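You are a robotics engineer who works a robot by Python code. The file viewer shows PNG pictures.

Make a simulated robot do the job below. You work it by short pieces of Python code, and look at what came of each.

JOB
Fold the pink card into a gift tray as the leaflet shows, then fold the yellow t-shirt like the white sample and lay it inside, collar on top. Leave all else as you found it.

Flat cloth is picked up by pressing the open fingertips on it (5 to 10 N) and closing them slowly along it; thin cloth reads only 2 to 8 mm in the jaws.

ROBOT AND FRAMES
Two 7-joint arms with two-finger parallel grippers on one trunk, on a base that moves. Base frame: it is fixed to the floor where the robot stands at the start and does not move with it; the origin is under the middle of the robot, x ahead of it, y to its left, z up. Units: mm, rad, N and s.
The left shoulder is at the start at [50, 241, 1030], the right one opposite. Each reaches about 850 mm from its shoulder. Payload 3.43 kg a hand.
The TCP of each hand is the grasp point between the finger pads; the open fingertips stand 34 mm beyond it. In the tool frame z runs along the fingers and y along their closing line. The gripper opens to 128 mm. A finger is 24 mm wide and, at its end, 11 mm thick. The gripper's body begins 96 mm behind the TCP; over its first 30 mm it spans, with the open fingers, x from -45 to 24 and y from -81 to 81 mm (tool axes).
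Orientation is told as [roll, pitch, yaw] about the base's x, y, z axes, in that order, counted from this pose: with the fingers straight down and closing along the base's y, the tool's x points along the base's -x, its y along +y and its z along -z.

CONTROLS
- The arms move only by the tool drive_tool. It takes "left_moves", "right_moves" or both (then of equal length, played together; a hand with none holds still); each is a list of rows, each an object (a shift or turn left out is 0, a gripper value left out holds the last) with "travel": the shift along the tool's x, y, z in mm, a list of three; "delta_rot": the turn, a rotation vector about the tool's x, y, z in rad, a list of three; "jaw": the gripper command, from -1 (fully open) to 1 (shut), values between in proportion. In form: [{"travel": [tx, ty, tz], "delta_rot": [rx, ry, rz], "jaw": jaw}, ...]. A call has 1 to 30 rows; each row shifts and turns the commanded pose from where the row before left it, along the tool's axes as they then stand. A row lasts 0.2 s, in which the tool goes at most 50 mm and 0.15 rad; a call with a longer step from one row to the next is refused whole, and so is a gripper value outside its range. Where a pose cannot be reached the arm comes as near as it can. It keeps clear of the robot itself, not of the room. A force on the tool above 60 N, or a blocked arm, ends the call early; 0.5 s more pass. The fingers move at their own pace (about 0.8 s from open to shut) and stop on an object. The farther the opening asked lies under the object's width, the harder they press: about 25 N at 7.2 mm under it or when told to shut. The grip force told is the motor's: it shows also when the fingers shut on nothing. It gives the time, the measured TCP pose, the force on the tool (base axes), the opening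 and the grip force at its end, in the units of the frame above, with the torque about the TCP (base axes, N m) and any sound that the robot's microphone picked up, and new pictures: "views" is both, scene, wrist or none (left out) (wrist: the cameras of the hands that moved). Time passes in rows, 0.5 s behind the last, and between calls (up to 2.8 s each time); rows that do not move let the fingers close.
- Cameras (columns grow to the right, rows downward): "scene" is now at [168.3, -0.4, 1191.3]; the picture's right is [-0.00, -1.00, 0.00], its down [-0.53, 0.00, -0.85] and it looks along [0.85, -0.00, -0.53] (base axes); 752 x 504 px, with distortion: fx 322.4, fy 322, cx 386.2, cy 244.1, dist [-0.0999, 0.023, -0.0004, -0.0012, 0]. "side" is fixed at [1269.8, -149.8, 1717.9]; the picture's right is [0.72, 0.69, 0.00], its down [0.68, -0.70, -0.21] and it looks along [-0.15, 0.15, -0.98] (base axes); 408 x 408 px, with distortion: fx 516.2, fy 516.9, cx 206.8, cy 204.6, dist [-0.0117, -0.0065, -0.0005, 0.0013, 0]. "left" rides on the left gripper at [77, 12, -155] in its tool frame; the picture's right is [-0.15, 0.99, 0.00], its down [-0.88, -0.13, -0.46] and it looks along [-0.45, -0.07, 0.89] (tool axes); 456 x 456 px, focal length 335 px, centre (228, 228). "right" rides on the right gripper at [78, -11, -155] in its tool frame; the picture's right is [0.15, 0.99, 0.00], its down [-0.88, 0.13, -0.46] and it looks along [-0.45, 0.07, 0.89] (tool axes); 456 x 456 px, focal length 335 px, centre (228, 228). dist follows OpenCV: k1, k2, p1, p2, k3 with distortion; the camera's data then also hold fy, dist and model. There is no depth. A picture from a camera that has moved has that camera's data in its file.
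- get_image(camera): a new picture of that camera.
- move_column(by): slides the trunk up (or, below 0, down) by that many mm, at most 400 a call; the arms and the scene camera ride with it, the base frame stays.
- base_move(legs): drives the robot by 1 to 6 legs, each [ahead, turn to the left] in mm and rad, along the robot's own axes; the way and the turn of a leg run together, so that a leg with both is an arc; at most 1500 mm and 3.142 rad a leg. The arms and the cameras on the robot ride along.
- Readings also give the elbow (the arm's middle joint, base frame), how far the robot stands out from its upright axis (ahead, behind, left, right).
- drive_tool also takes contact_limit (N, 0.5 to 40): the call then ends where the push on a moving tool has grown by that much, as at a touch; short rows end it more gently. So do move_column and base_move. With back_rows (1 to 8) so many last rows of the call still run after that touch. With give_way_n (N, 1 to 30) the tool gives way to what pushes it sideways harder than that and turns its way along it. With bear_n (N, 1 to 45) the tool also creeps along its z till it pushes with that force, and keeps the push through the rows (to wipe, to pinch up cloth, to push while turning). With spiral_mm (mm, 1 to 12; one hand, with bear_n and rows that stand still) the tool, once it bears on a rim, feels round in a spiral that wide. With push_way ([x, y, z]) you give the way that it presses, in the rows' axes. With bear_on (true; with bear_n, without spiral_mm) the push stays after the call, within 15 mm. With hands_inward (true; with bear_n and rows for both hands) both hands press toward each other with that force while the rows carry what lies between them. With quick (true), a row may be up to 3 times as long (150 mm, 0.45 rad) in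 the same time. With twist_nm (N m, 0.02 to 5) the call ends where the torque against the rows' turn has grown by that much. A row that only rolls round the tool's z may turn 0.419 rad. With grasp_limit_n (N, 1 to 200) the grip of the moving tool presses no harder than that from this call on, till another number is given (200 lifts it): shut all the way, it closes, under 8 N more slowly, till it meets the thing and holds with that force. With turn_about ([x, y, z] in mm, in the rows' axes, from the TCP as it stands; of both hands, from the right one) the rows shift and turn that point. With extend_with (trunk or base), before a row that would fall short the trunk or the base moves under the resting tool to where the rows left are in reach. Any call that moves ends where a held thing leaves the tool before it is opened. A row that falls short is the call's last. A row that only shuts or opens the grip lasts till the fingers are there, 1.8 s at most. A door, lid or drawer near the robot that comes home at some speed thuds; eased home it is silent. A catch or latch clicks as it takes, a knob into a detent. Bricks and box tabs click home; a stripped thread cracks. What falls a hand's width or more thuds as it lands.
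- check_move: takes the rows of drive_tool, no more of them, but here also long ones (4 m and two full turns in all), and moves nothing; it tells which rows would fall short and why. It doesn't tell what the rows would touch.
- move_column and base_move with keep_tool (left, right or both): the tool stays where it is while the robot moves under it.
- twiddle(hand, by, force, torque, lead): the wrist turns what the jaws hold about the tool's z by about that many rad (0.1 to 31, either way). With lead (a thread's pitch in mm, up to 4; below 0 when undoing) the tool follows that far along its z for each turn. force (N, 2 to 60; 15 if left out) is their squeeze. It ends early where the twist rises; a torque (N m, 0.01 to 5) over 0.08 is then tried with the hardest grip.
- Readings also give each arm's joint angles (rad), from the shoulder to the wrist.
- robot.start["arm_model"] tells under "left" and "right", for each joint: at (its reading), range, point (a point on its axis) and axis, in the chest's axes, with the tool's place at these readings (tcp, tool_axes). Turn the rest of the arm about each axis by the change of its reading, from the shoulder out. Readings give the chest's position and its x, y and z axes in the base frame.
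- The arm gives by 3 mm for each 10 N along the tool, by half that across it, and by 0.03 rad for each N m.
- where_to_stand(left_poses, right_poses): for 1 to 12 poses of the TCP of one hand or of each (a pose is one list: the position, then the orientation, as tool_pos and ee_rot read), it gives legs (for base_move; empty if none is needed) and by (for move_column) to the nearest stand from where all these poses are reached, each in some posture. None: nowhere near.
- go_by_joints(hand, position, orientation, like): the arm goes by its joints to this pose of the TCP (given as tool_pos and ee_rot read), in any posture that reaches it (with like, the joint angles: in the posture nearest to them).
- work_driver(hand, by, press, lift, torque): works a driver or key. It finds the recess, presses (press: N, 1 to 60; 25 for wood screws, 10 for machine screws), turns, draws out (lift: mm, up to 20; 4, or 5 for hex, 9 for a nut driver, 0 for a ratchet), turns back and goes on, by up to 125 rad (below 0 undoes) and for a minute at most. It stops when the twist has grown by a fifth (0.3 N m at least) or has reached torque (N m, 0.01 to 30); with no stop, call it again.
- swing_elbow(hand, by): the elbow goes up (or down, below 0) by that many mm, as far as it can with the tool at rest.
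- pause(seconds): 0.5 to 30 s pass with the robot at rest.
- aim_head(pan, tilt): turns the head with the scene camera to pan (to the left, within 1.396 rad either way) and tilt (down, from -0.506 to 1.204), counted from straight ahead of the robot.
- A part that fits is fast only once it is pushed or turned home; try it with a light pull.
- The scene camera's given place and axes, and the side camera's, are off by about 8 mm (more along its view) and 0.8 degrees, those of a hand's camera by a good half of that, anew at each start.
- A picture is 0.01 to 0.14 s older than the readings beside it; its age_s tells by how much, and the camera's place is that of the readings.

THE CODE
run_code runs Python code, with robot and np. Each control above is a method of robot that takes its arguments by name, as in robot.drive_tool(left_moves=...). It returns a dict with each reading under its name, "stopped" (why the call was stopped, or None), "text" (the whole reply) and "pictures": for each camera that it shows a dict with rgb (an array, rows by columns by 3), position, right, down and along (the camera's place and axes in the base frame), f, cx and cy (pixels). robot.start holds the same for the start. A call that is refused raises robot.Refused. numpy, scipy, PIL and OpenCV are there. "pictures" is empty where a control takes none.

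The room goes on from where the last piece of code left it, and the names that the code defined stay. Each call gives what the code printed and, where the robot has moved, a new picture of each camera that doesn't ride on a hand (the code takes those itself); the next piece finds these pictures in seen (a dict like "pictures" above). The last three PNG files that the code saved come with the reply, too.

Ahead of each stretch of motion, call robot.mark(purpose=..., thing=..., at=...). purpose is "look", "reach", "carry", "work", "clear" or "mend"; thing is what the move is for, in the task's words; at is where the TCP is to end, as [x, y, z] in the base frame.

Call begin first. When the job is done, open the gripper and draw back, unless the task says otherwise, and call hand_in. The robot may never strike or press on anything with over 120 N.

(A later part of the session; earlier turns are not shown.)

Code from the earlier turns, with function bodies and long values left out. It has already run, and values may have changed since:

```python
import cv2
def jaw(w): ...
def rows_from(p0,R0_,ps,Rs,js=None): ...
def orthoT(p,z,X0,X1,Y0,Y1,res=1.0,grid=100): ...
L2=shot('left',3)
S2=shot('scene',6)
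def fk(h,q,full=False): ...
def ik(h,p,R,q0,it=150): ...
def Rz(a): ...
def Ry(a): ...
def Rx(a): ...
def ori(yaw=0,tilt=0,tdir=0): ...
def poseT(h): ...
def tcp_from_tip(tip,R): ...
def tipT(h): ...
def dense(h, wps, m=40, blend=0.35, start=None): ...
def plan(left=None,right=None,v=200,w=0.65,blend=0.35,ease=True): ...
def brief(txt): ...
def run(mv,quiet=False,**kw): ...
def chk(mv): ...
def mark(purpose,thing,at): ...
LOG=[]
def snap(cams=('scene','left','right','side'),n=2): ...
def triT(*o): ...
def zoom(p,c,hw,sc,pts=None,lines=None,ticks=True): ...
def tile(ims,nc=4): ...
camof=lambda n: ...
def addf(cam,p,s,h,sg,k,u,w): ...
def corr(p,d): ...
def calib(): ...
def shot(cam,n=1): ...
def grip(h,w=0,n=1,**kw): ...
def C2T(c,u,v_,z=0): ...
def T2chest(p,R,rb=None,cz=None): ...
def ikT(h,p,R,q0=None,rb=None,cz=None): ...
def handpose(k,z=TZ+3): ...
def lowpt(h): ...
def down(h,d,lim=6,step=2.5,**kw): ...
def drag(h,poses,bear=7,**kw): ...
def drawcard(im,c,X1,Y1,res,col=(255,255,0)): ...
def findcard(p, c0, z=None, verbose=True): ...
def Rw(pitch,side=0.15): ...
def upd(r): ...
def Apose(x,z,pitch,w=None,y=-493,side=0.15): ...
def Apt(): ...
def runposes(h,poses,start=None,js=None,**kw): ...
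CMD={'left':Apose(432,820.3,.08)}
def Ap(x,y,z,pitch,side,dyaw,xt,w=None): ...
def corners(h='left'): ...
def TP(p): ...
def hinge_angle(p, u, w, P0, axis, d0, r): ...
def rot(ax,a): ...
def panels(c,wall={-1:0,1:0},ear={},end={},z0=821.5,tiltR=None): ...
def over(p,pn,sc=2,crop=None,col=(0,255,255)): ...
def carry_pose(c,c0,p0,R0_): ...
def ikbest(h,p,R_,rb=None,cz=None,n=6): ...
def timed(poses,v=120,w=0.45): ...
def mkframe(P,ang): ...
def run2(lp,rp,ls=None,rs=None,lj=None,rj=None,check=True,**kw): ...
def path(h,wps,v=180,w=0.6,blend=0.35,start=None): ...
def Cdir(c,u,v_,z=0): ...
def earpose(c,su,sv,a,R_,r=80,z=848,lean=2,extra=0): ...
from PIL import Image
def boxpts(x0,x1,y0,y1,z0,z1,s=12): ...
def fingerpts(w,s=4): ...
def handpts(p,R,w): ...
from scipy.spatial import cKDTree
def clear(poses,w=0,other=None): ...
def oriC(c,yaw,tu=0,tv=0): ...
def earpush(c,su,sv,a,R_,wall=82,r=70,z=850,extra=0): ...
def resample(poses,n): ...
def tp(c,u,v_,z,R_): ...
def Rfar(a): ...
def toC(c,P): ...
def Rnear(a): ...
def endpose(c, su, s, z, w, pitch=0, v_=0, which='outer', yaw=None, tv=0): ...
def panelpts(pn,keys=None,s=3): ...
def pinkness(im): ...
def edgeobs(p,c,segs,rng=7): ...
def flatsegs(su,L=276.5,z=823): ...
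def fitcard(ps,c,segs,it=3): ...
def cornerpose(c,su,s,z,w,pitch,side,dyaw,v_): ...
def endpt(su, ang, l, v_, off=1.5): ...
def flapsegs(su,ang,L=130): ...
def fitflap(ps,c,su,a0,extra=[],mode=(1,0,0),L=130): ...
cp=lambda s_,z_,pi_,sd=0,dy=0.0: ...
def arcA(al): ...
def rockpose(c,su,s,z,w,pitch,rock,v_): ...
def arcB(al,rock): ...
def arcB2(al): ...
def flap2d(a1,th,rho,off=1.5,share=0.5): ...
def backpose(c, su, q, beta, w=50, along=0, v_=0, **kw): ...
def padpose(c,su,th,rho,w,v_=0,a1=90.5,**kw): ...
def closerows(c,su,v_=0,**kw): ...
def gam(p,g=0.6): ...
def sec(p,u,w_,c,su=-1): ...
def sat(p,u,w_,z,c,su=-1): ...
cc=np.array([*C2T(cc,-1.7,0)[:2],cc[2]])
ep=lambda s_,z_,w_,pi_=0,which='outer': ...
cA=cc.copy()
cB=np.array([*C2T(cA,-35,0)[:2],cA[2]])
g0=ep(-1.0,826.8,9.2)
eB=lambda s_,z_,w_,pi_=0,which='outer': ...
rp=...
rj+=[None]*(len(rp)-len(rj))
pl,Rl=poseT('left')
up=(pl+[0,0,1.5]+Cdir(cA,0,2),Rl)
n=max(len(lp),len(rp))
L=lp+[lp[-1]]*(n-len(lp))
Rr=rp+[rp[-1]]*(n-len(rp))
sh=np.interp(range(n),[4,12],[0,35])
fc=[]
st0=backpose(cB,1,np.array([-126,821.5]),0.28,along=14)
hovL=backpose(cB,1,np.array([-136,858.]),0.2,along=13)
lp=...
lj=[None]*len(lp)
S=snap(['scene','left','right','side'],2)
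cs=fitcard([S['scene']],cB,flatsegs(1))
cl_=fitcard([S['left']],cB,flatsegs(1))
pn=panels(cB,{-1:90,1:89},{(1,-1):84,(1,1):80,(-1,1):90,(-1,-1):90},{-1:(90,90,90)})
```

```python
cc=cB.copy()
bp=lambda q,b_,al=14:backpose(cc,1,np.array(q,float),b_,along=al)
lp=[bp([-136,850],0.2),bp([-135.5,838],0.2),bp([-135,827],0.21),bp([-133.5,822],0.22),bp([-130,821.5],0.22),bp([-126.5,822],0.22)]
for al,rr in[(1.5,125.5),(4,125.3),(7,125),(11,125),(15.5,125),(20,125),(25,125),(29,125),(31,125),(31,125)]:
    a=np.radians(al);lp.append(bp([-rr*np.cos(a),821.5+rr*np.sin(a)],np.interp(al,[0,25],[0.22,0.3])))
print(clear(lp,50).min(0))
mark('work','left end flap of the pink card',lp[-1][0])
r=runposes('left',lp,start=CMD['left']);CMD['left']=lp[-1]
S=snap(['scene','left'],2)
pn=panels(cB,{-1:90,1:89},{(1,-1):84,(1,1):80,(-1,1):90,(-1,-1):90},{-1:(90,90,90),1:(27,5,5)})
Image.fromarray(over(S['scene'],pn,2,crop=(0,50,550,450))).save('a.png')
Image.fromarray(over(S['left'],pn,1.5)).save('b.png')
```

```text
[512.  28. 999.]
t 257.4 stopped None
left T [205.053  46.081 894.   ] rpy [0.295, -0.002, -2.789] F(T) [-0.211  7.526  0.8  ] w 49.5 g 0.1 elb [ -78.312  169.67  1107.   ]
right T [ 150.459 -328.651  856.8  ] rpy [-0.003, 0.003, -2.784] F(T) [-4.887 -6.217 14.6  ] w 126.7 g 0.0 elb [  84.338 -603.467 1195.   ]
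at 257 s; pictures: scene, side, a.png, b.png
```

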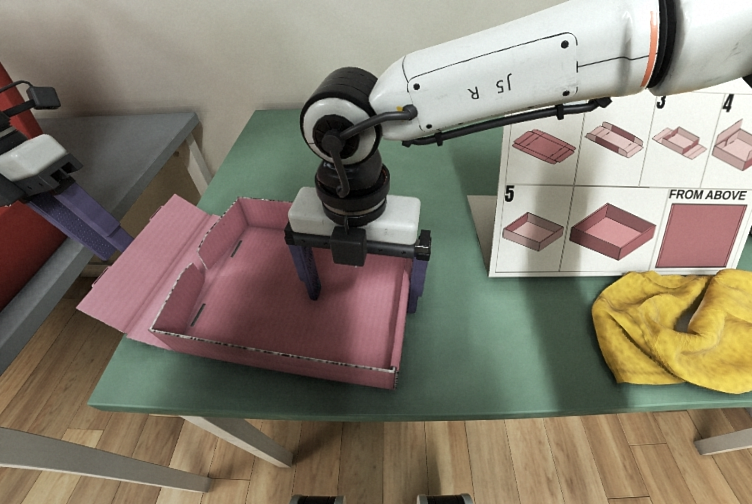

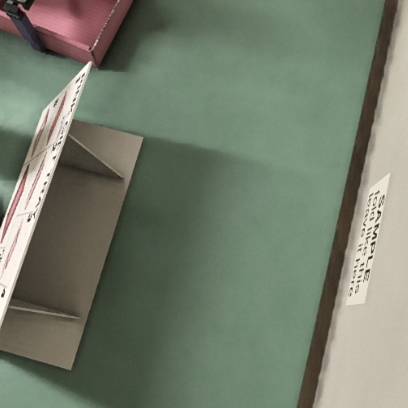

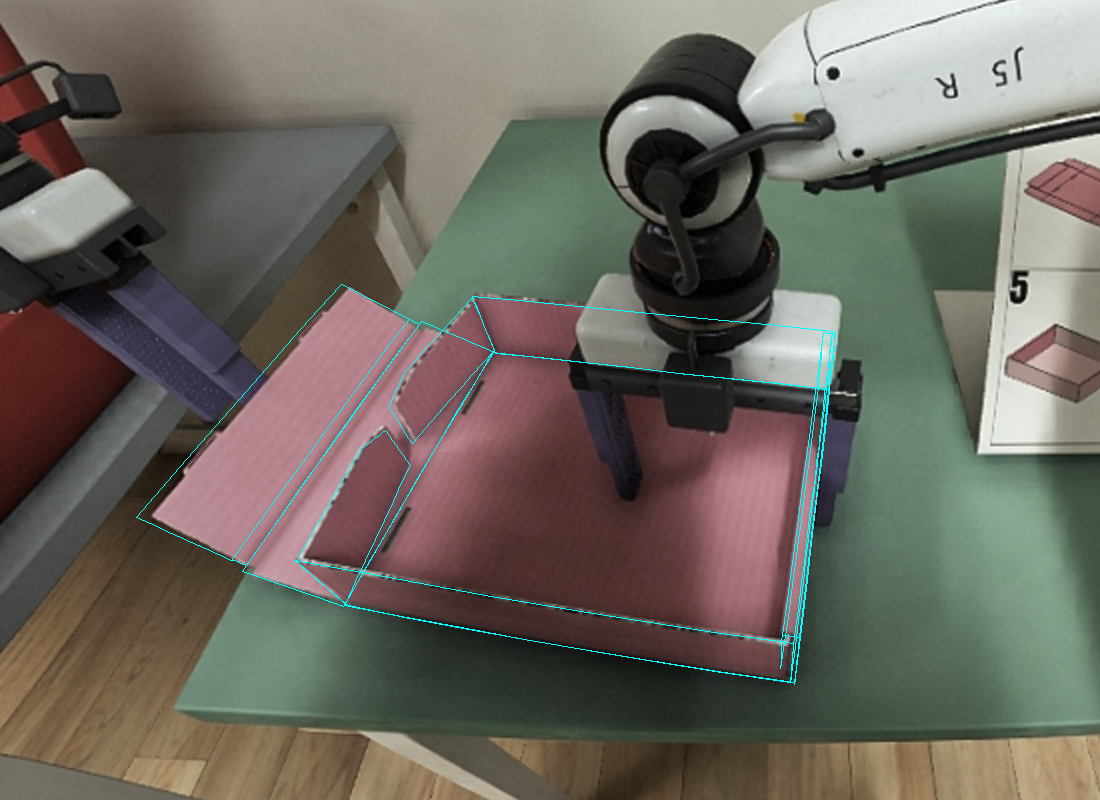

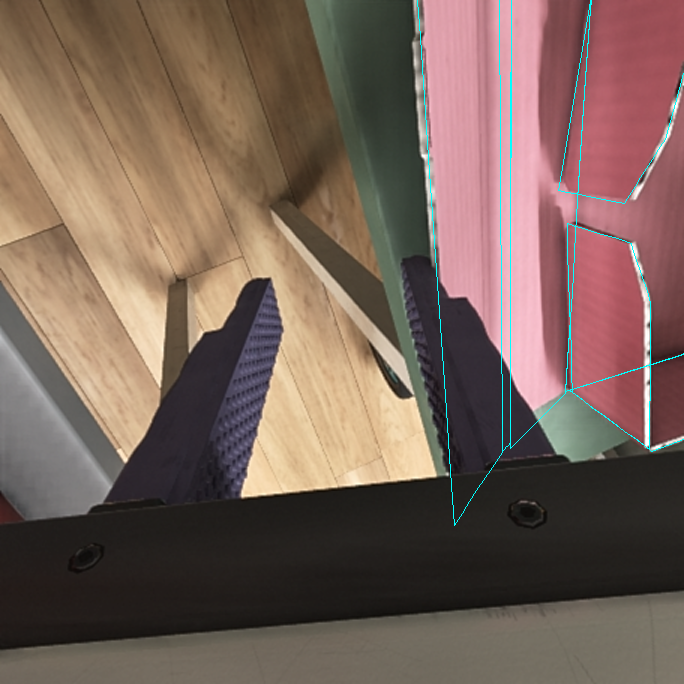

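```python
B1=[backpose(cc,1,flap2d(a_,th,rho),np.interp(a_,[30,82],[0.29,0]),along=14) for a_,th,rho in[(30,9,55),(35,9,55.5),(42,9,56),(50,9,56.5),(58,9,57),(66,9,57),(74,9,57.5),(81,9,57.5)]]
B2=[backpose(cc,1,flap2d(a_,th,rho),0) for a_,th,rho in[(88,10,44.5),(91,18,44.5),(91,28,45),(91,38,45.5),(91,48,46),(91,58,46.5),(91,68,47.3),(91,78,48.5),(91,88,49.5)]]
B3=[padpose(cc,1,th,rho,50) for th,rho in[(97,39.5),(106,40.7),(114,41.6),(121,42.3),(125,42.6)]]
lp=B1+B2+B3
print(np.linalg.norm(lp[0][0]-CMD['left'][0]),clear(lp,50,(*poseT('right'),127)).min(0))
c_=chk({'left_moves':rows_from(*CMD['left'],[a for a,b in lp],[b for a,b in lp])})
if 'every row' in c_['text']:
    mark('work','left end wall and inner wall of the pink card',lp[-1][0])
    r=runposes('left',lp,start=CMD['left']);CMD['left']=lp[-1]
    S=snap(['scene','left'],2)
    pn=panels(cc,{-1:90,1:89},{(1,-1):90,(1,1):90,(-1,1):90,(-1,-1):90},{-1:(90,90,90),1:(90,62,62)})
    Image.fromarray(over(gam(S['scene'],.8),{},3,crop=(100,130,450,410))).save('a.png')
    Image.fromarray(np.hstack([over(S['left'],pn,1.5),over(S['left'],{},1.5)])).save('b.png')
    print(toC(cc,corners('left')).round(1)*[-1,1,1]+[146.5,0,-821.5])
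```

```text
5.842129883618099 [321.  70.  45.]
22 rows: every row is in reach
t 262.1 stopped None
left T [ 181.185 -120.76   900.5  ] rpy [0.005, 0.002, -2.786] F(T) [-0.096 -0.175  6.4  ] w 50.6 g 0.1 elb [  -5.136  115.918 1146.   ]
right T [ 150.498 -328.787  856.7  ] rpy [-0.003, 0.003, -2.784] F(T) [-4.446 -5.204 14.   ] w 126.9 g 0.0 elb [  84.338 -603.467 1194.   ]
[[ 44.8  12.5  45.2]
 [ 44.8 -11.5  45.1]
 [ -5.8  12.5  44.9]
 [ -5.8 -11.5  44.8]]
at 262 s; pictures: scene, side, a.png, b.png
```

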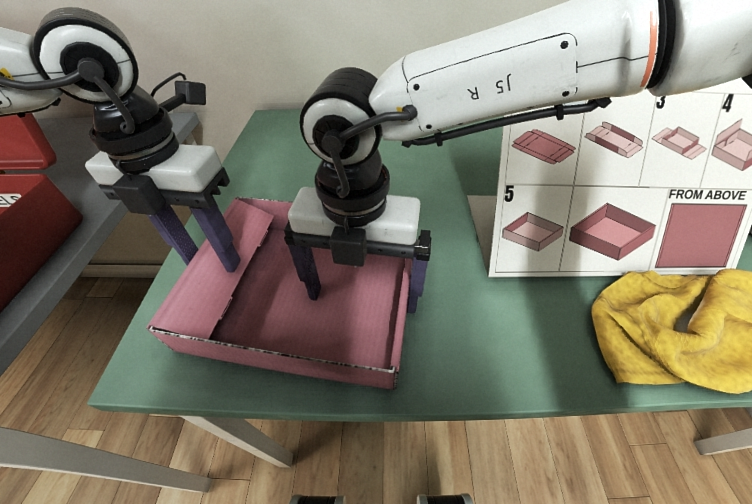

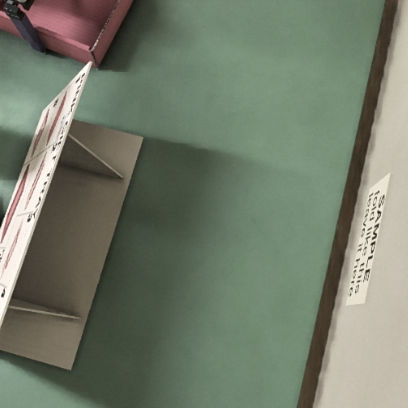

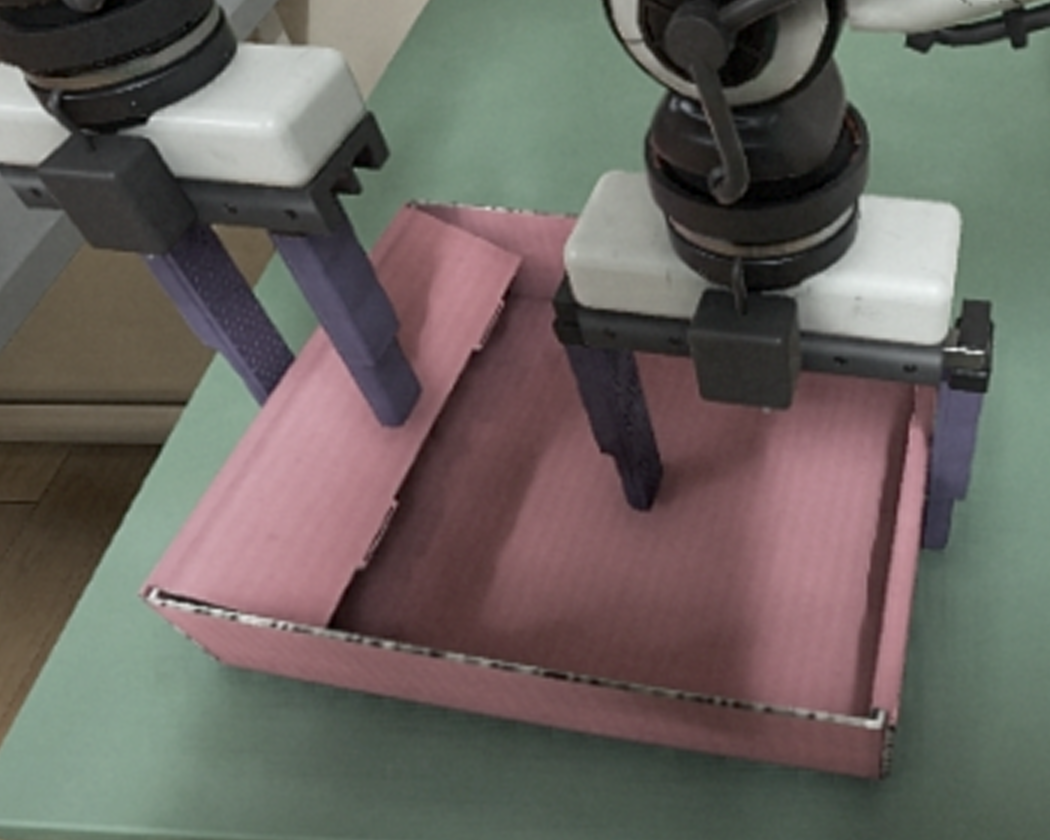

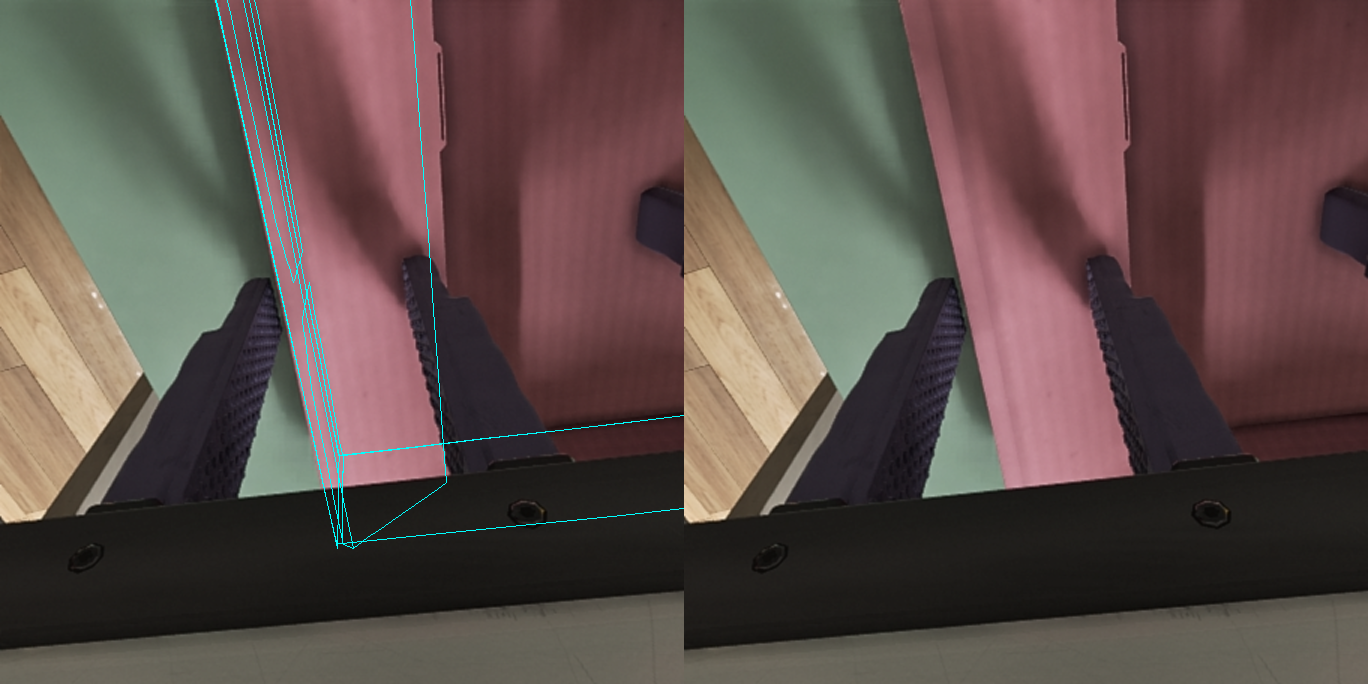

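```python
eL=lambda s_,z_,w_,pi_=0,which='outer':endpose(cc,1,s_,z_,w_,pi_,0,which)
seq=[(-5,860.5,47),(-3.5,853,44),(-3,846,44),(-3,839,41),(-3,833,38),(-3,829.5,38),(-3,828.5,38)]
lp=[eL(*q) for q in seq];lj=[jaw(47),jaw(44),None,jaw(41),jaw(38),None,None]
lp+=[eL(-1.6,828.5,w_) for w_ in[34,29,24,19,15,13,13,13,13,13]];lj+=[jaw(32),jaw(27),jaw(22),1.0]+[None]*6
r=runposes('left',lp,start=CMD['left'],js=lj,grasp_limit_n=24);CMD['left']=lp[-1]
print(toC(cc,corners('left')).round(1)*[-1,1,1]+[146.5,0,-821.5])
S=snap(['scene','left'],3)
Image.fromarray(np.hstack([over(gam(S['scene'],.8),{},3,crop=(120,150,350,378)),over(gam(S['left'],.7),{},1.5)])).save('a.png')
```

```text
t 265.6 stopped None
left T [ 182.655 -110.164  865.1  ] rpy [0.021, 0.0, -2.789] F(T) [-0.779 -2.88   6.5  ] w 22.4 g 21.5 elb [  -9.354  122.788 1133.   ]
right T [ 150.603 -328.388  856.6  ] rpy [-0.005, 0.005, -2.784] F(T) [-3.015 -4.049 14.   ] w 127.4 g 0.1 elb [  84.338 -603.467 1195.   ]
left_mean force [0.68, -2.71, 6.58]
right_mean force [-0.7, -4.96, 14.07]
[[ 20.6  12.3   9.8]
 [ 20.5 -11.7   9.8]
 [ -1.8  12.4   9.4]
 [ -1.9 -11.6   9.4]]
at 266 s; pictures: scene, side, a.png
```

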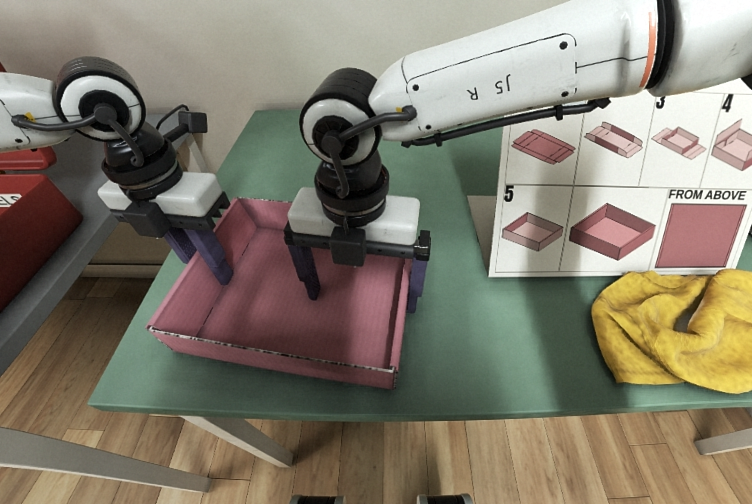

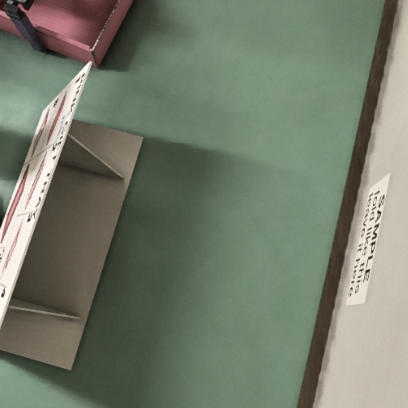

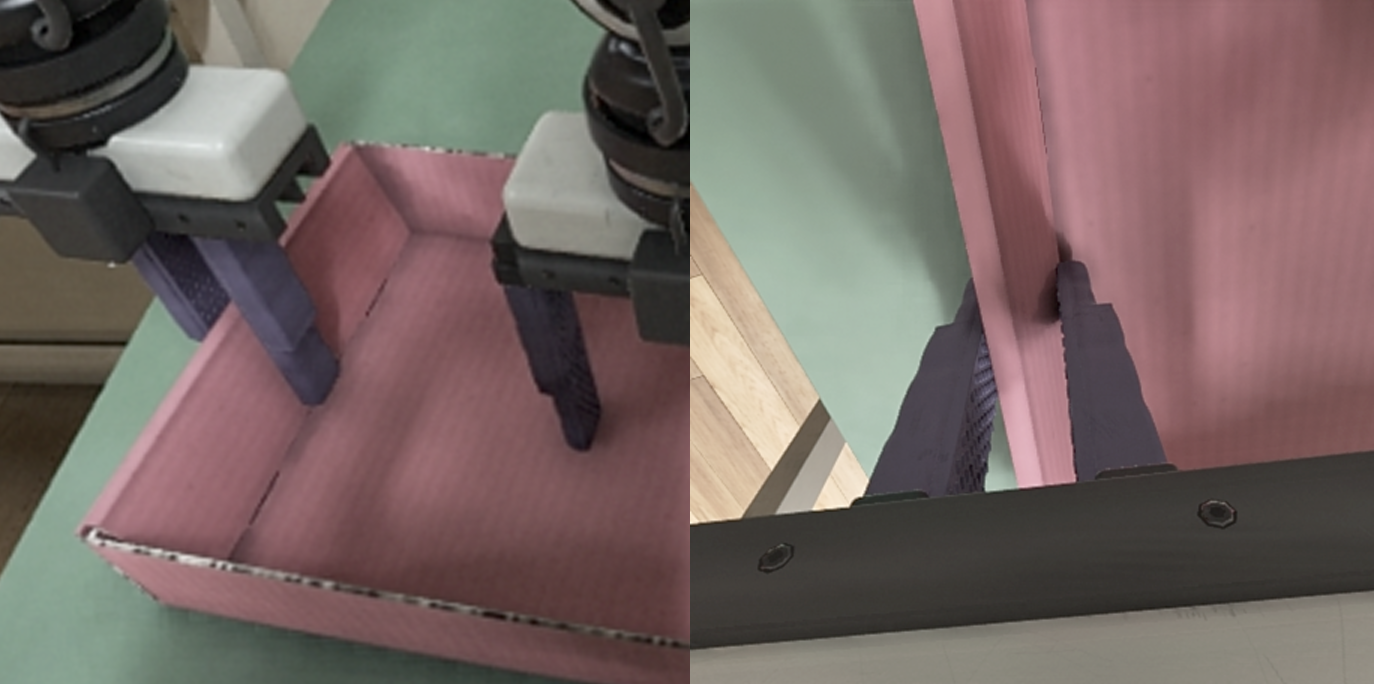

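```python
lp=[eL(-1.6,z_,13,pi_) for z_,pi_ in[(830,0.01),(832,0.04),(833,0.07),(833,0.1),(833,0.1),(833,0.1),(833,0.1)]]
r=runposes('left',lp,start=CMD['left'],js=[1.0]+[None]*6,grasp_limit_n=28);CMD['left']=lp[-1]
print(toC(cc,corners('left')).round(1)*[-1,1,1]+[146.5,0,-821.5])
S=snap(['scene','left'],3)
Image.fromarray(np.hstack([over(gam(S['scene'],.8),{},3,crop=(120,150,350,378)),over(gam(S['left'],.7),{},1.5)])).save('a.png')
```

```text
t 267.1 stopped None
left T [ 183.921 -102.648  865.4  ] rpy [0.089, -0.003, -2.789] F(T) [ 1.489  2.719 -2.2  ] w 13.2 g 25.2 elb [ -19.713  133.021 1127.   ]
right T [ 151.035 -327.598  856.6  ] rpy [-0.005, 0.003, -2.784] F(T) [-3.149 -2.836 14.3  ] w 127.4 g 0.1 elb [  84.338 -603.467 1195.   ]
left_mean force [0.13, 2.88, -2.17]
right_mean force [-1.42, -3.99, 14.15]
[[ 10.6  12.4  10.6]
 [ 10.6 -11.6  10.7]
 [ -2.5  12.4   9.4]
 [ -2.6 -11.6   9.5]]
at 267 s; pictures: scene, side, a.png
```

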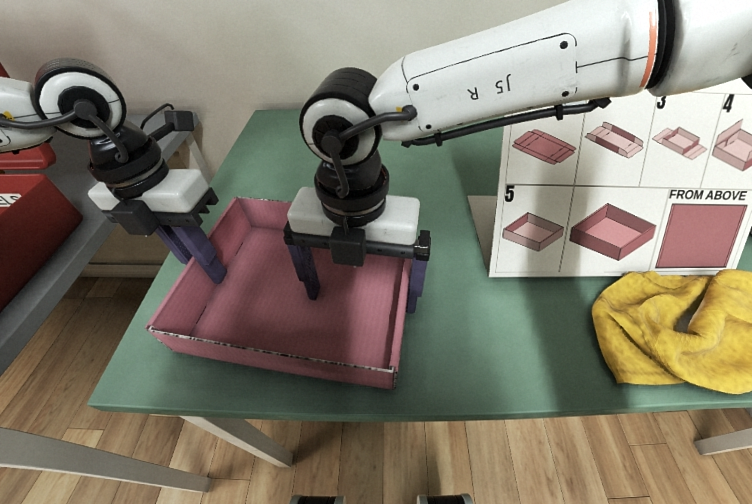

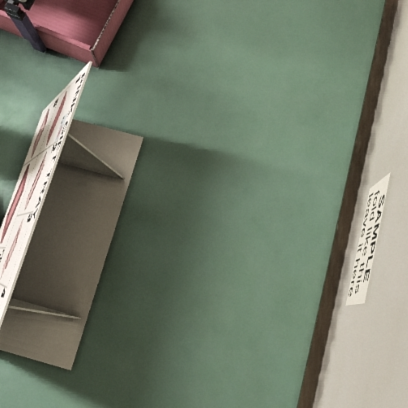

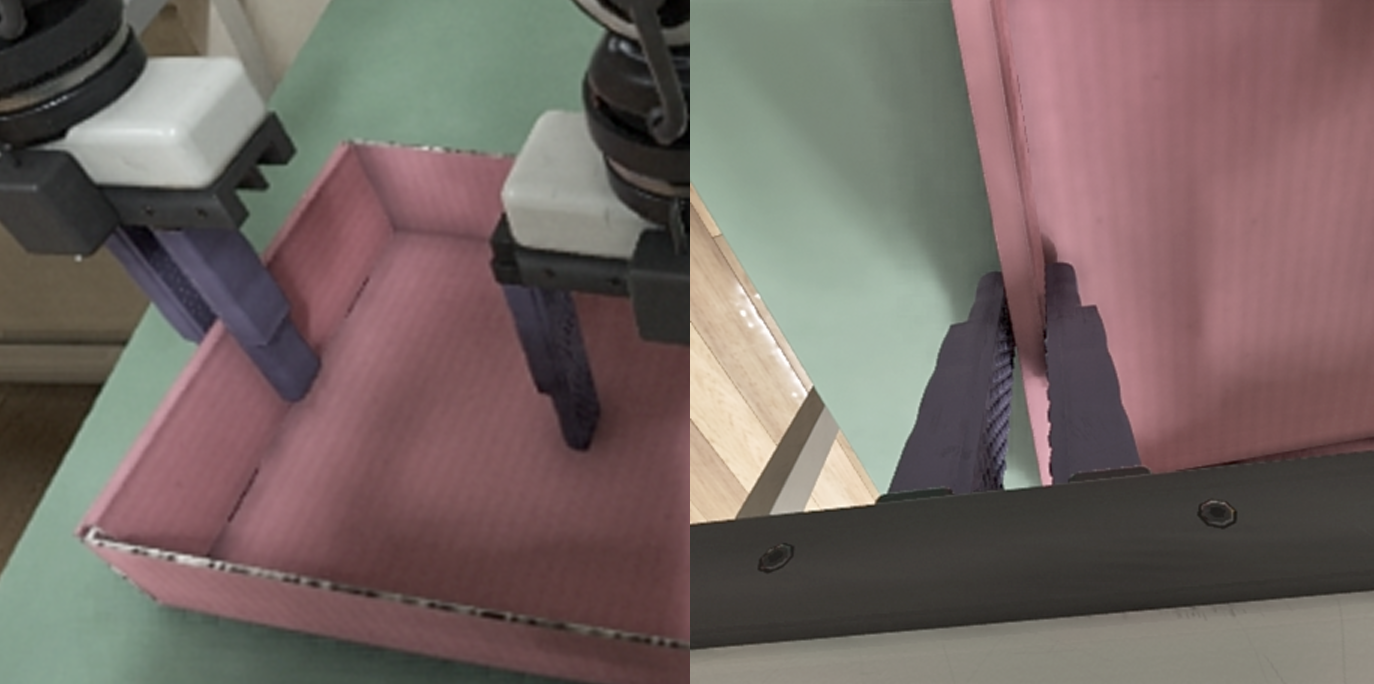

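```python
lp=[eL(s_,z_,w_,pi_) for s_,z_,w_,pi_ in[(-2,833,12,0.075),(-2.2,833,10.5,0.04),(-2.2,832.5,9.5,0.01),(-2.2,832,9.2,0),(-2.2,832,9.2,0),(-2.2,832,9.2,0)]]
r=runposes('left',lp,start=CMD['left']);CMD['left']=lp[-1]
print(toC(cc,corners('left')).round(1)*[-1,1,1]+[146.5,0,-821.5])
S=snap(['scene','left'],3)
Image.fromarray(np.hstack([over(gam(S['scene'],.8),{},3,crop=(120,150,350,378)),over(gam(S['left'],.7),{},1.5)])).save('a.png')
```

```text
t 268.4 stopped None
left T [ 183.624 -103.398  865.6  ] rpy [-0.005, 0.0, -2.789] F(T) [0.589 3.782 3.3  ] w 8.8 g 24.1 elb [  -9.354  122.788 1133.   ]
right T [ 150.987 -327.686  856.6  ] rpy [-0.005, 0.003, -2.784] F(T) [-2.558 -2.59  14.1  ] w 127.6 g 0.0 elb [  84.338 -603.467 1195.   ]
left_mean force [-1.36, 3.68, 2.6]
right_mean force [-0.97, -3.63, 13.97]
[[  6.1  12.3  10.1]
 [  6.  -11.7  10.1]
 [ -2.7  12.3  10.1]
 [ -2.8 -11.7  10.1]]
at 268 s; pictures: scene, side, a.png
```

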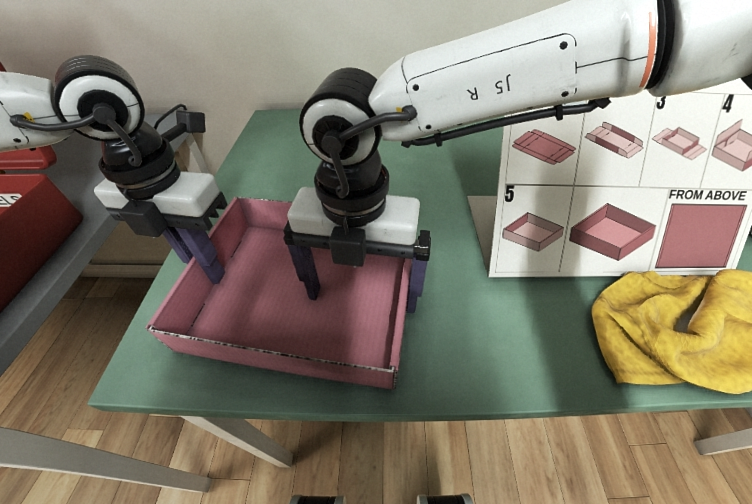

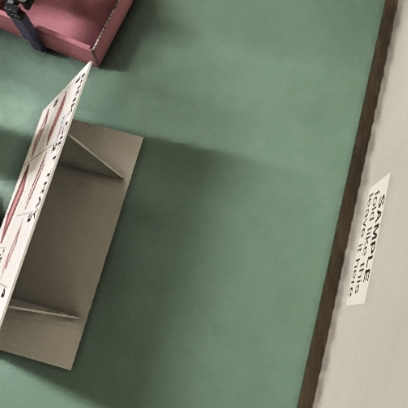

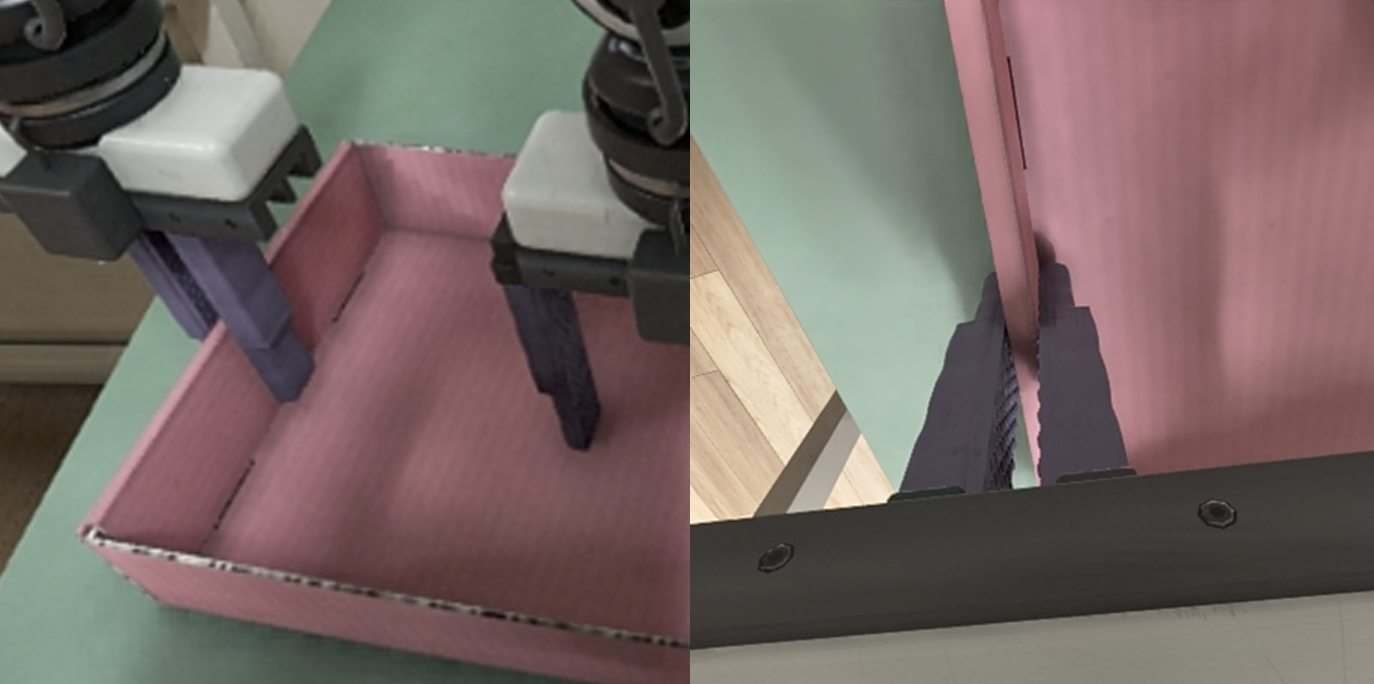

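```python
lp=[eL(-2.8,z_,9.2) for z_ in(831,829,827,825,823,821,819,818,818,818)]
r=runposes('left',lp,start=CMD['left'],js=[1.0]+[None]*9,grasp_limit_n=15);CMD['left']=lp[-1]
print(toC(cc,corners('left')).round(1)*[-1,1,1]+[146.5,0,-821.5])
S=snap(['scene','left'],3)
Image.fromarray(np.hstack([over(gam(S['scene'],.8),{},3,crop=(120,150,350,378)),over(gam(S['left'],.7),{},1.5)])).save('a.png')
```

```text
>> heard: click, click
t 270.5 stopped None
left T [ 184.422 -103.606  858.9  ] rpy [-0.009, 0.003, -2.789] F(T) [ 0.071  4.294 16.4  ] w 9.5 g 14.4 elb [  -7.997  123.185 1130.   ]
right T [ 150.851 -327.726  856.5  ] rpy [-0.007, 0.005, -2.786] F(T) [-1.735 -2.128 13.3  ] w 127.6 g 0.1 elb [  84.338 -603.467 1194.   ]
left_mean force [-2.67, 3.75, 16.69]
right_mean force [-0.38, -2.73, 13.46]
[[  6.4  13.2   3.4]
 [  6.3 -10.8   3.3]
 [ -3.1  13.2   3.5]
 [ -3.2 -10.8   3.4]]
at 271 s; pictures: scene, side, a.png
```

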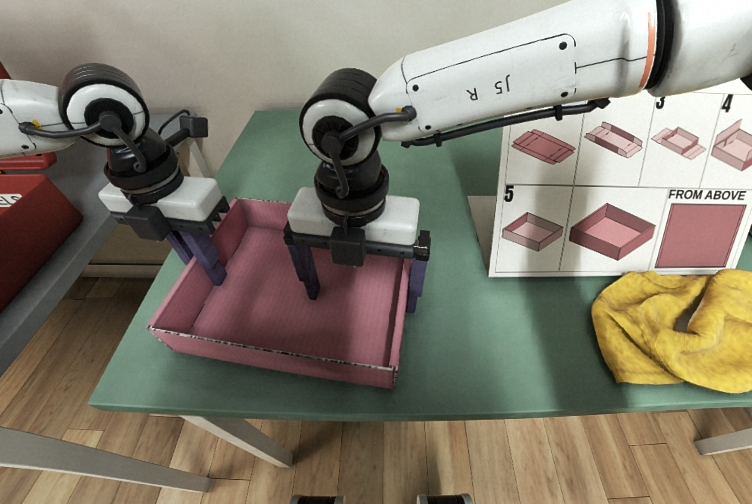

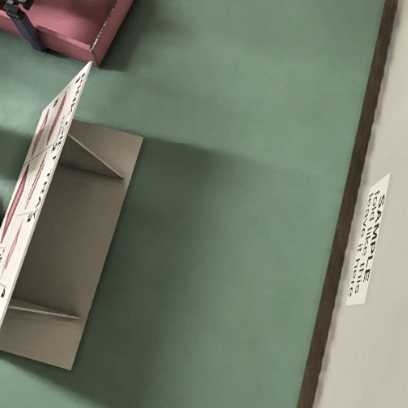

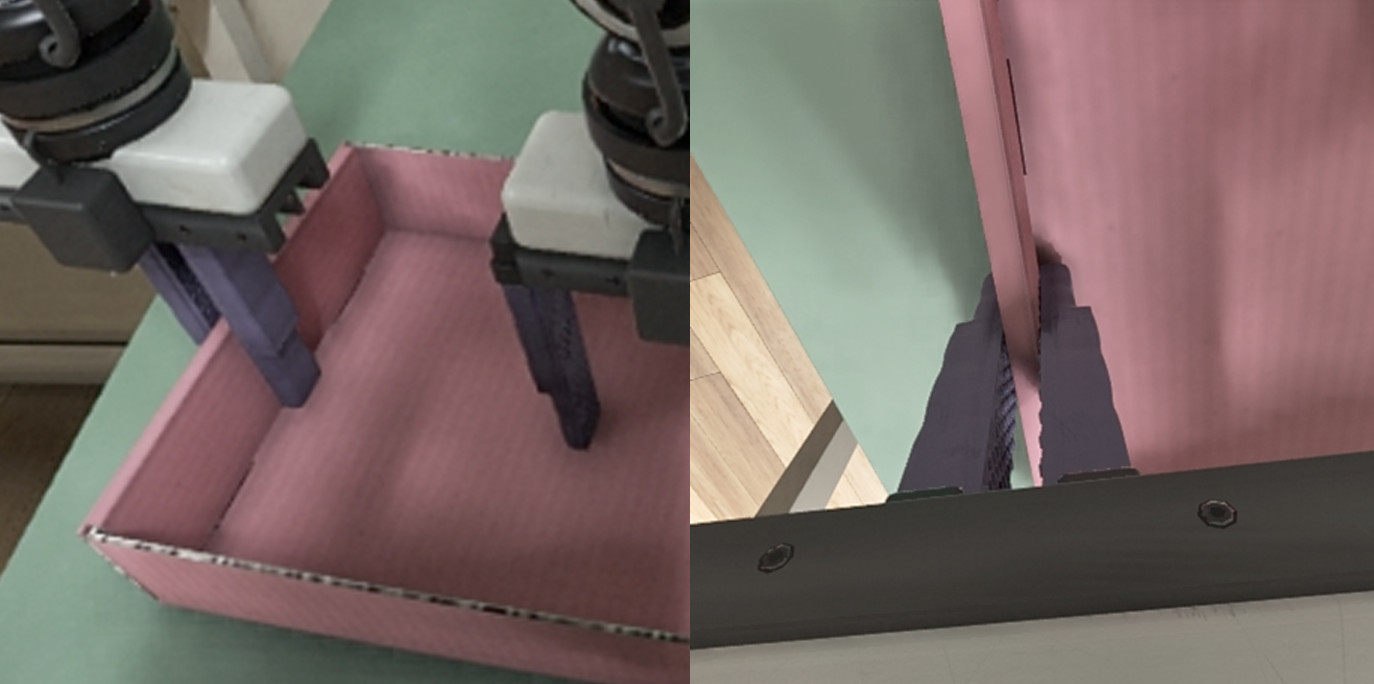

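```python
def yellow(im):
    f=im.astype(float);return (f[...,0]>1.9*f[...,2]+10)&(f[...,1]>1.5*f[...,2]+8)&(f[...,1]>0.6*f[...,0])&(f[...,0]>50)
print(len(LOG));ims=[]
for i,d in enumerate(LOG):
    t=d.get('st',{}).get('t');
    if t is not None and t>150:break
    print(i,t,{k:int(yellow(v['rgb']).sum()/100) for k,v in d.items() if k!='st'},end=' | ')
for i in range(min(12,len(LOG))):
    if 'scene' in LOG[i]:
        im=cv2.resize(LOG[i]['scene']['rgb'],(376,252),interpolation=cv2.INTER_AREA).copy();cv2.putText(im,str(i),(5,25),0,0.8,(255,0,0),2);ims.append(im)
Image.fromarray(tile(ims,4)).save('a.png')
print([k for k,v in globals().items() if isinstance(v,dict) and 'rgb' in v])
```

```text
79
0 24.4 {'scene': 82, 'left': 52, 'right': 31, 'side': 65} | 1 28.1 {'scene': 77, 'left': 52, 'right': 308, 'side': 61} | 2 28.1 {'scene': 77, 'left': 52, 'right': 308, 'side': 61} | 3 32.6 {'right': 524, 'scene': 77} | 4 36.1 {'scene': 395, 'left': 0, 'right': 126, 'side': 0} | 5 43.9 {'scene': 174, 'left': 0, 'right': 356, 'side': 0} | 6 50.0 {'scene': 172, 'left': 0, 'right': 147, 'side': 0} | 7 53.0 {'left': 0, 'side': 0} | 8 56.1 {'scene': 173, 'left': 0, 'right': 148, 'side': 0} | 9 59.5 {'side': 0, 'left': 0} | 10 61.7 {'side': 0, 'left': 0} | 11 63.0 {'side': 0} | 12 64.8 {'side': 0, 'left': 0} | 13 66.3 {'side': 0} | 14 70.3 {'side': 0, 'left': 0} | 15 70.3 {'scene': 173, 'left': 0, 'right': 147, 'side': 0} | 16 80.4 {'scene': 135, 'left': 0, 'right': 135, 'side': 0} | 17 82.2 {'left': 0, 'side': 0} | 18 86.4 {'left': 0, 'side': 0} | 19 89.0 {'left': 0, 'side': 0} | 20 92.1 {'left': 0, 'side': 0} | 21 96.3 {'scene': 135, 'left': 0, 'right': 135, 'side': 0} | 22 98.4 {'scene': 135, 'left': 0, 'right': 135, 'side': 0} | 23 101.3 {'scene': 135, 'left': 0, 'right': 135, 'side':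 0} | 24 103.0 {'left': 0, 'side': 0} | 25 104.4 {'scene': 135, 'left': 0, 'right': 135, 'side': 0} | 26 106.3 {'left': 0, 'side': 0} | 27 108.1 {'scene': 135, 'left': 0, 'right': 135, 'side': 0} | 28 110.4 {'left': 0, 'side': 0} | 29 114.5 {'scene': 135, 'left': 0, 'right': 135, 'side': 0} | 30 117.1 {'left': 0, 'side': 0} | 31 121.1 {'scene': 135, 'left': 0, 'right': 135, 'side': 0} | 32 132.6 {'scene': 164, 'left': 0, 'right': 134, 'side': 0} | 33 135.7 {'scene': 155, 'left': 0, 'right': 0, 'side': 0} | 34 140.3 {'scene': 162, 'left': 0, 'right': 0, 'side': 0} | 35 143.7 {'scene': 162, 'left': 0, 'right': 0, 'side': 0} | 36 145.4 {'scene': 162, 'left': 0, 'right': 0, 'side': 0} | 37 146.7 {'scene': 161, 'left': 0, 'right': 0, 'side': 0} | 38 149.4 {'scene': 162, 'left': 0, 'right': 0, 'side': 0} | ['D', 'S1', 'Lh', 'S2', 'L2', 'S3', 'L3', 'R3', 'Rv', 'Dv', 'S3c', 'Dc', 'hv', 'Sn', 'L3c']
at 271 s; pictures: a.png
```

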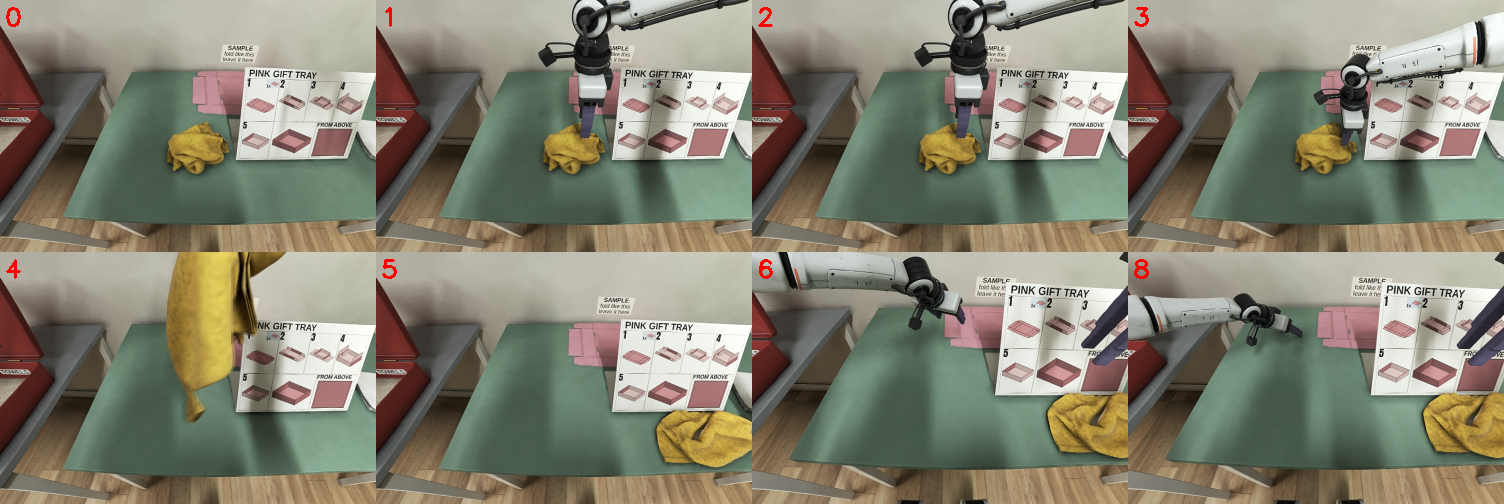

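```python
Image.fromarray(np.hstack([over(LOG[4]['scene'],{},2,crop=(300,0,560,360)),cv2.resize(LOG[4]['right']['rgb'],(720,720))])).save('a.png')
Image.fromarray(np.hstack([cv2.resize(LOG[5]['right']['rgb'],(684,684),interpolation=cv2.INTER_CUBIC),cv2.resize(LOG[3]['right']['rgb'],(684,684),interpolation=cv2.INTER_CUBIC)])).save('b.png')
ims=[]
for k in['D','S1','Lh','S2','L2','S3','L3','R3','Rv','Dv','hv','Sn']:
    p=globals()[k];im=cv2.resize(p['rgb'],(300,230),interpolation=cv2.INTER_AREA).copy();cv2.putText(im,k,(5,25),0,0.8,(255,0,0),2);ims.append(im)
Image.fromarray(tile(ims,4)).save('c.png')
```

```text
at 271 s; pictures: a.png, b.png, c.png
```

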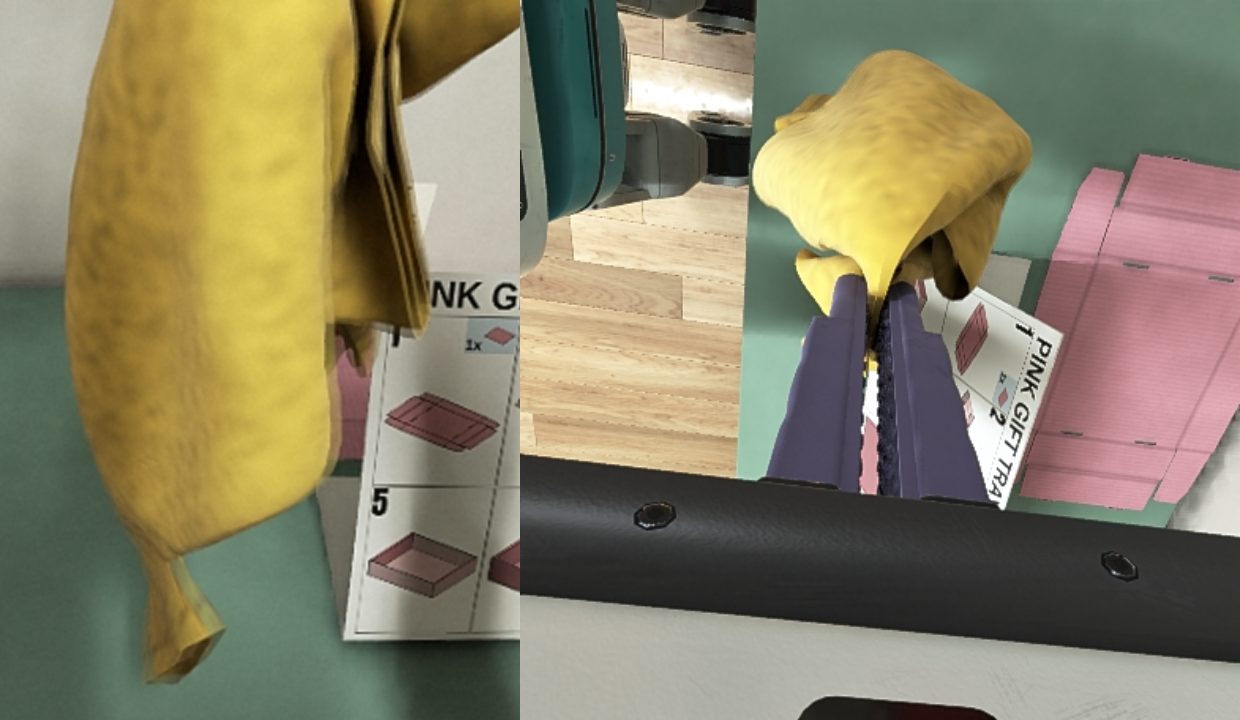

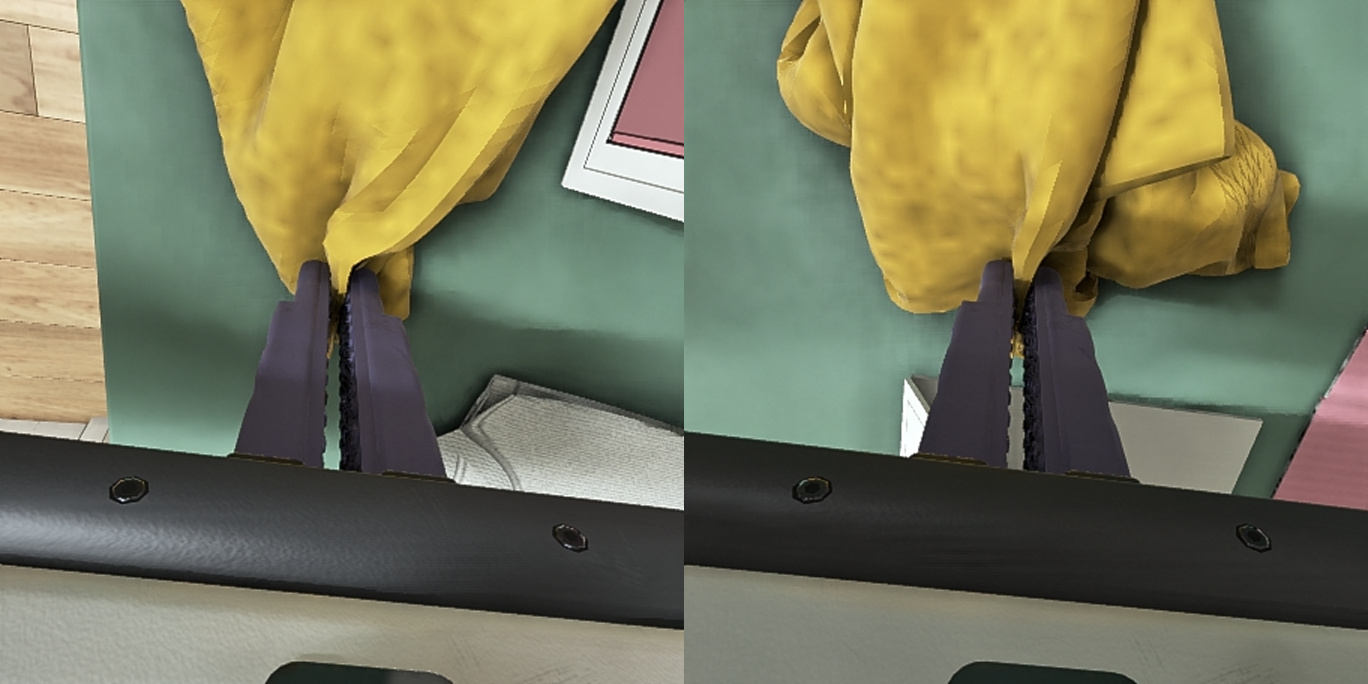

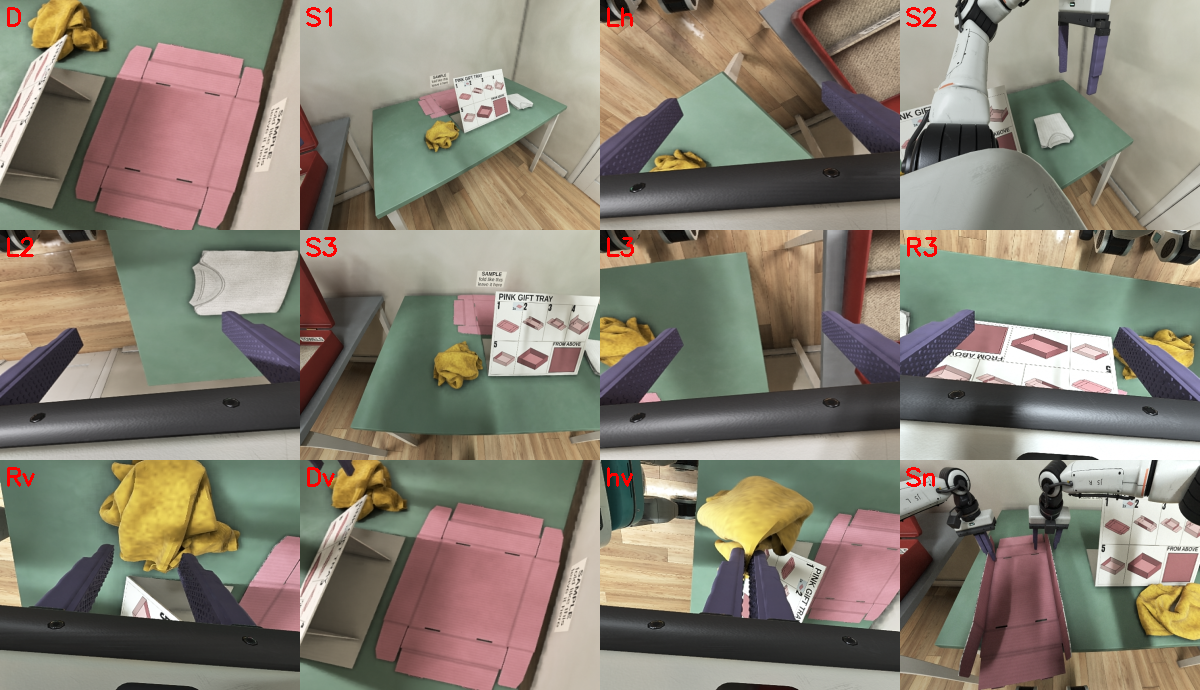

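```python
print(TP(L2)['position'],TP(S2)['position'])
Image.fromarray(np.hstack([zoom(L2,(365,105),90,4,ticks=False),zoom(S2,(388,288),60,6,ticks=False)])).save('a.png')
Image.fromarray(np.hstack([orthoT(L2,832,130,450,-1290,-970,0.5,50),orthoT(S2,832,130,450,-1290,-970,0.5,50)])).save('b.png')
```

```text
[   77.395 -1027.551  1364.4  ] [-209.175 -883.166 1332.2  ]
at 271 s; pictures: a.png, b.png
```

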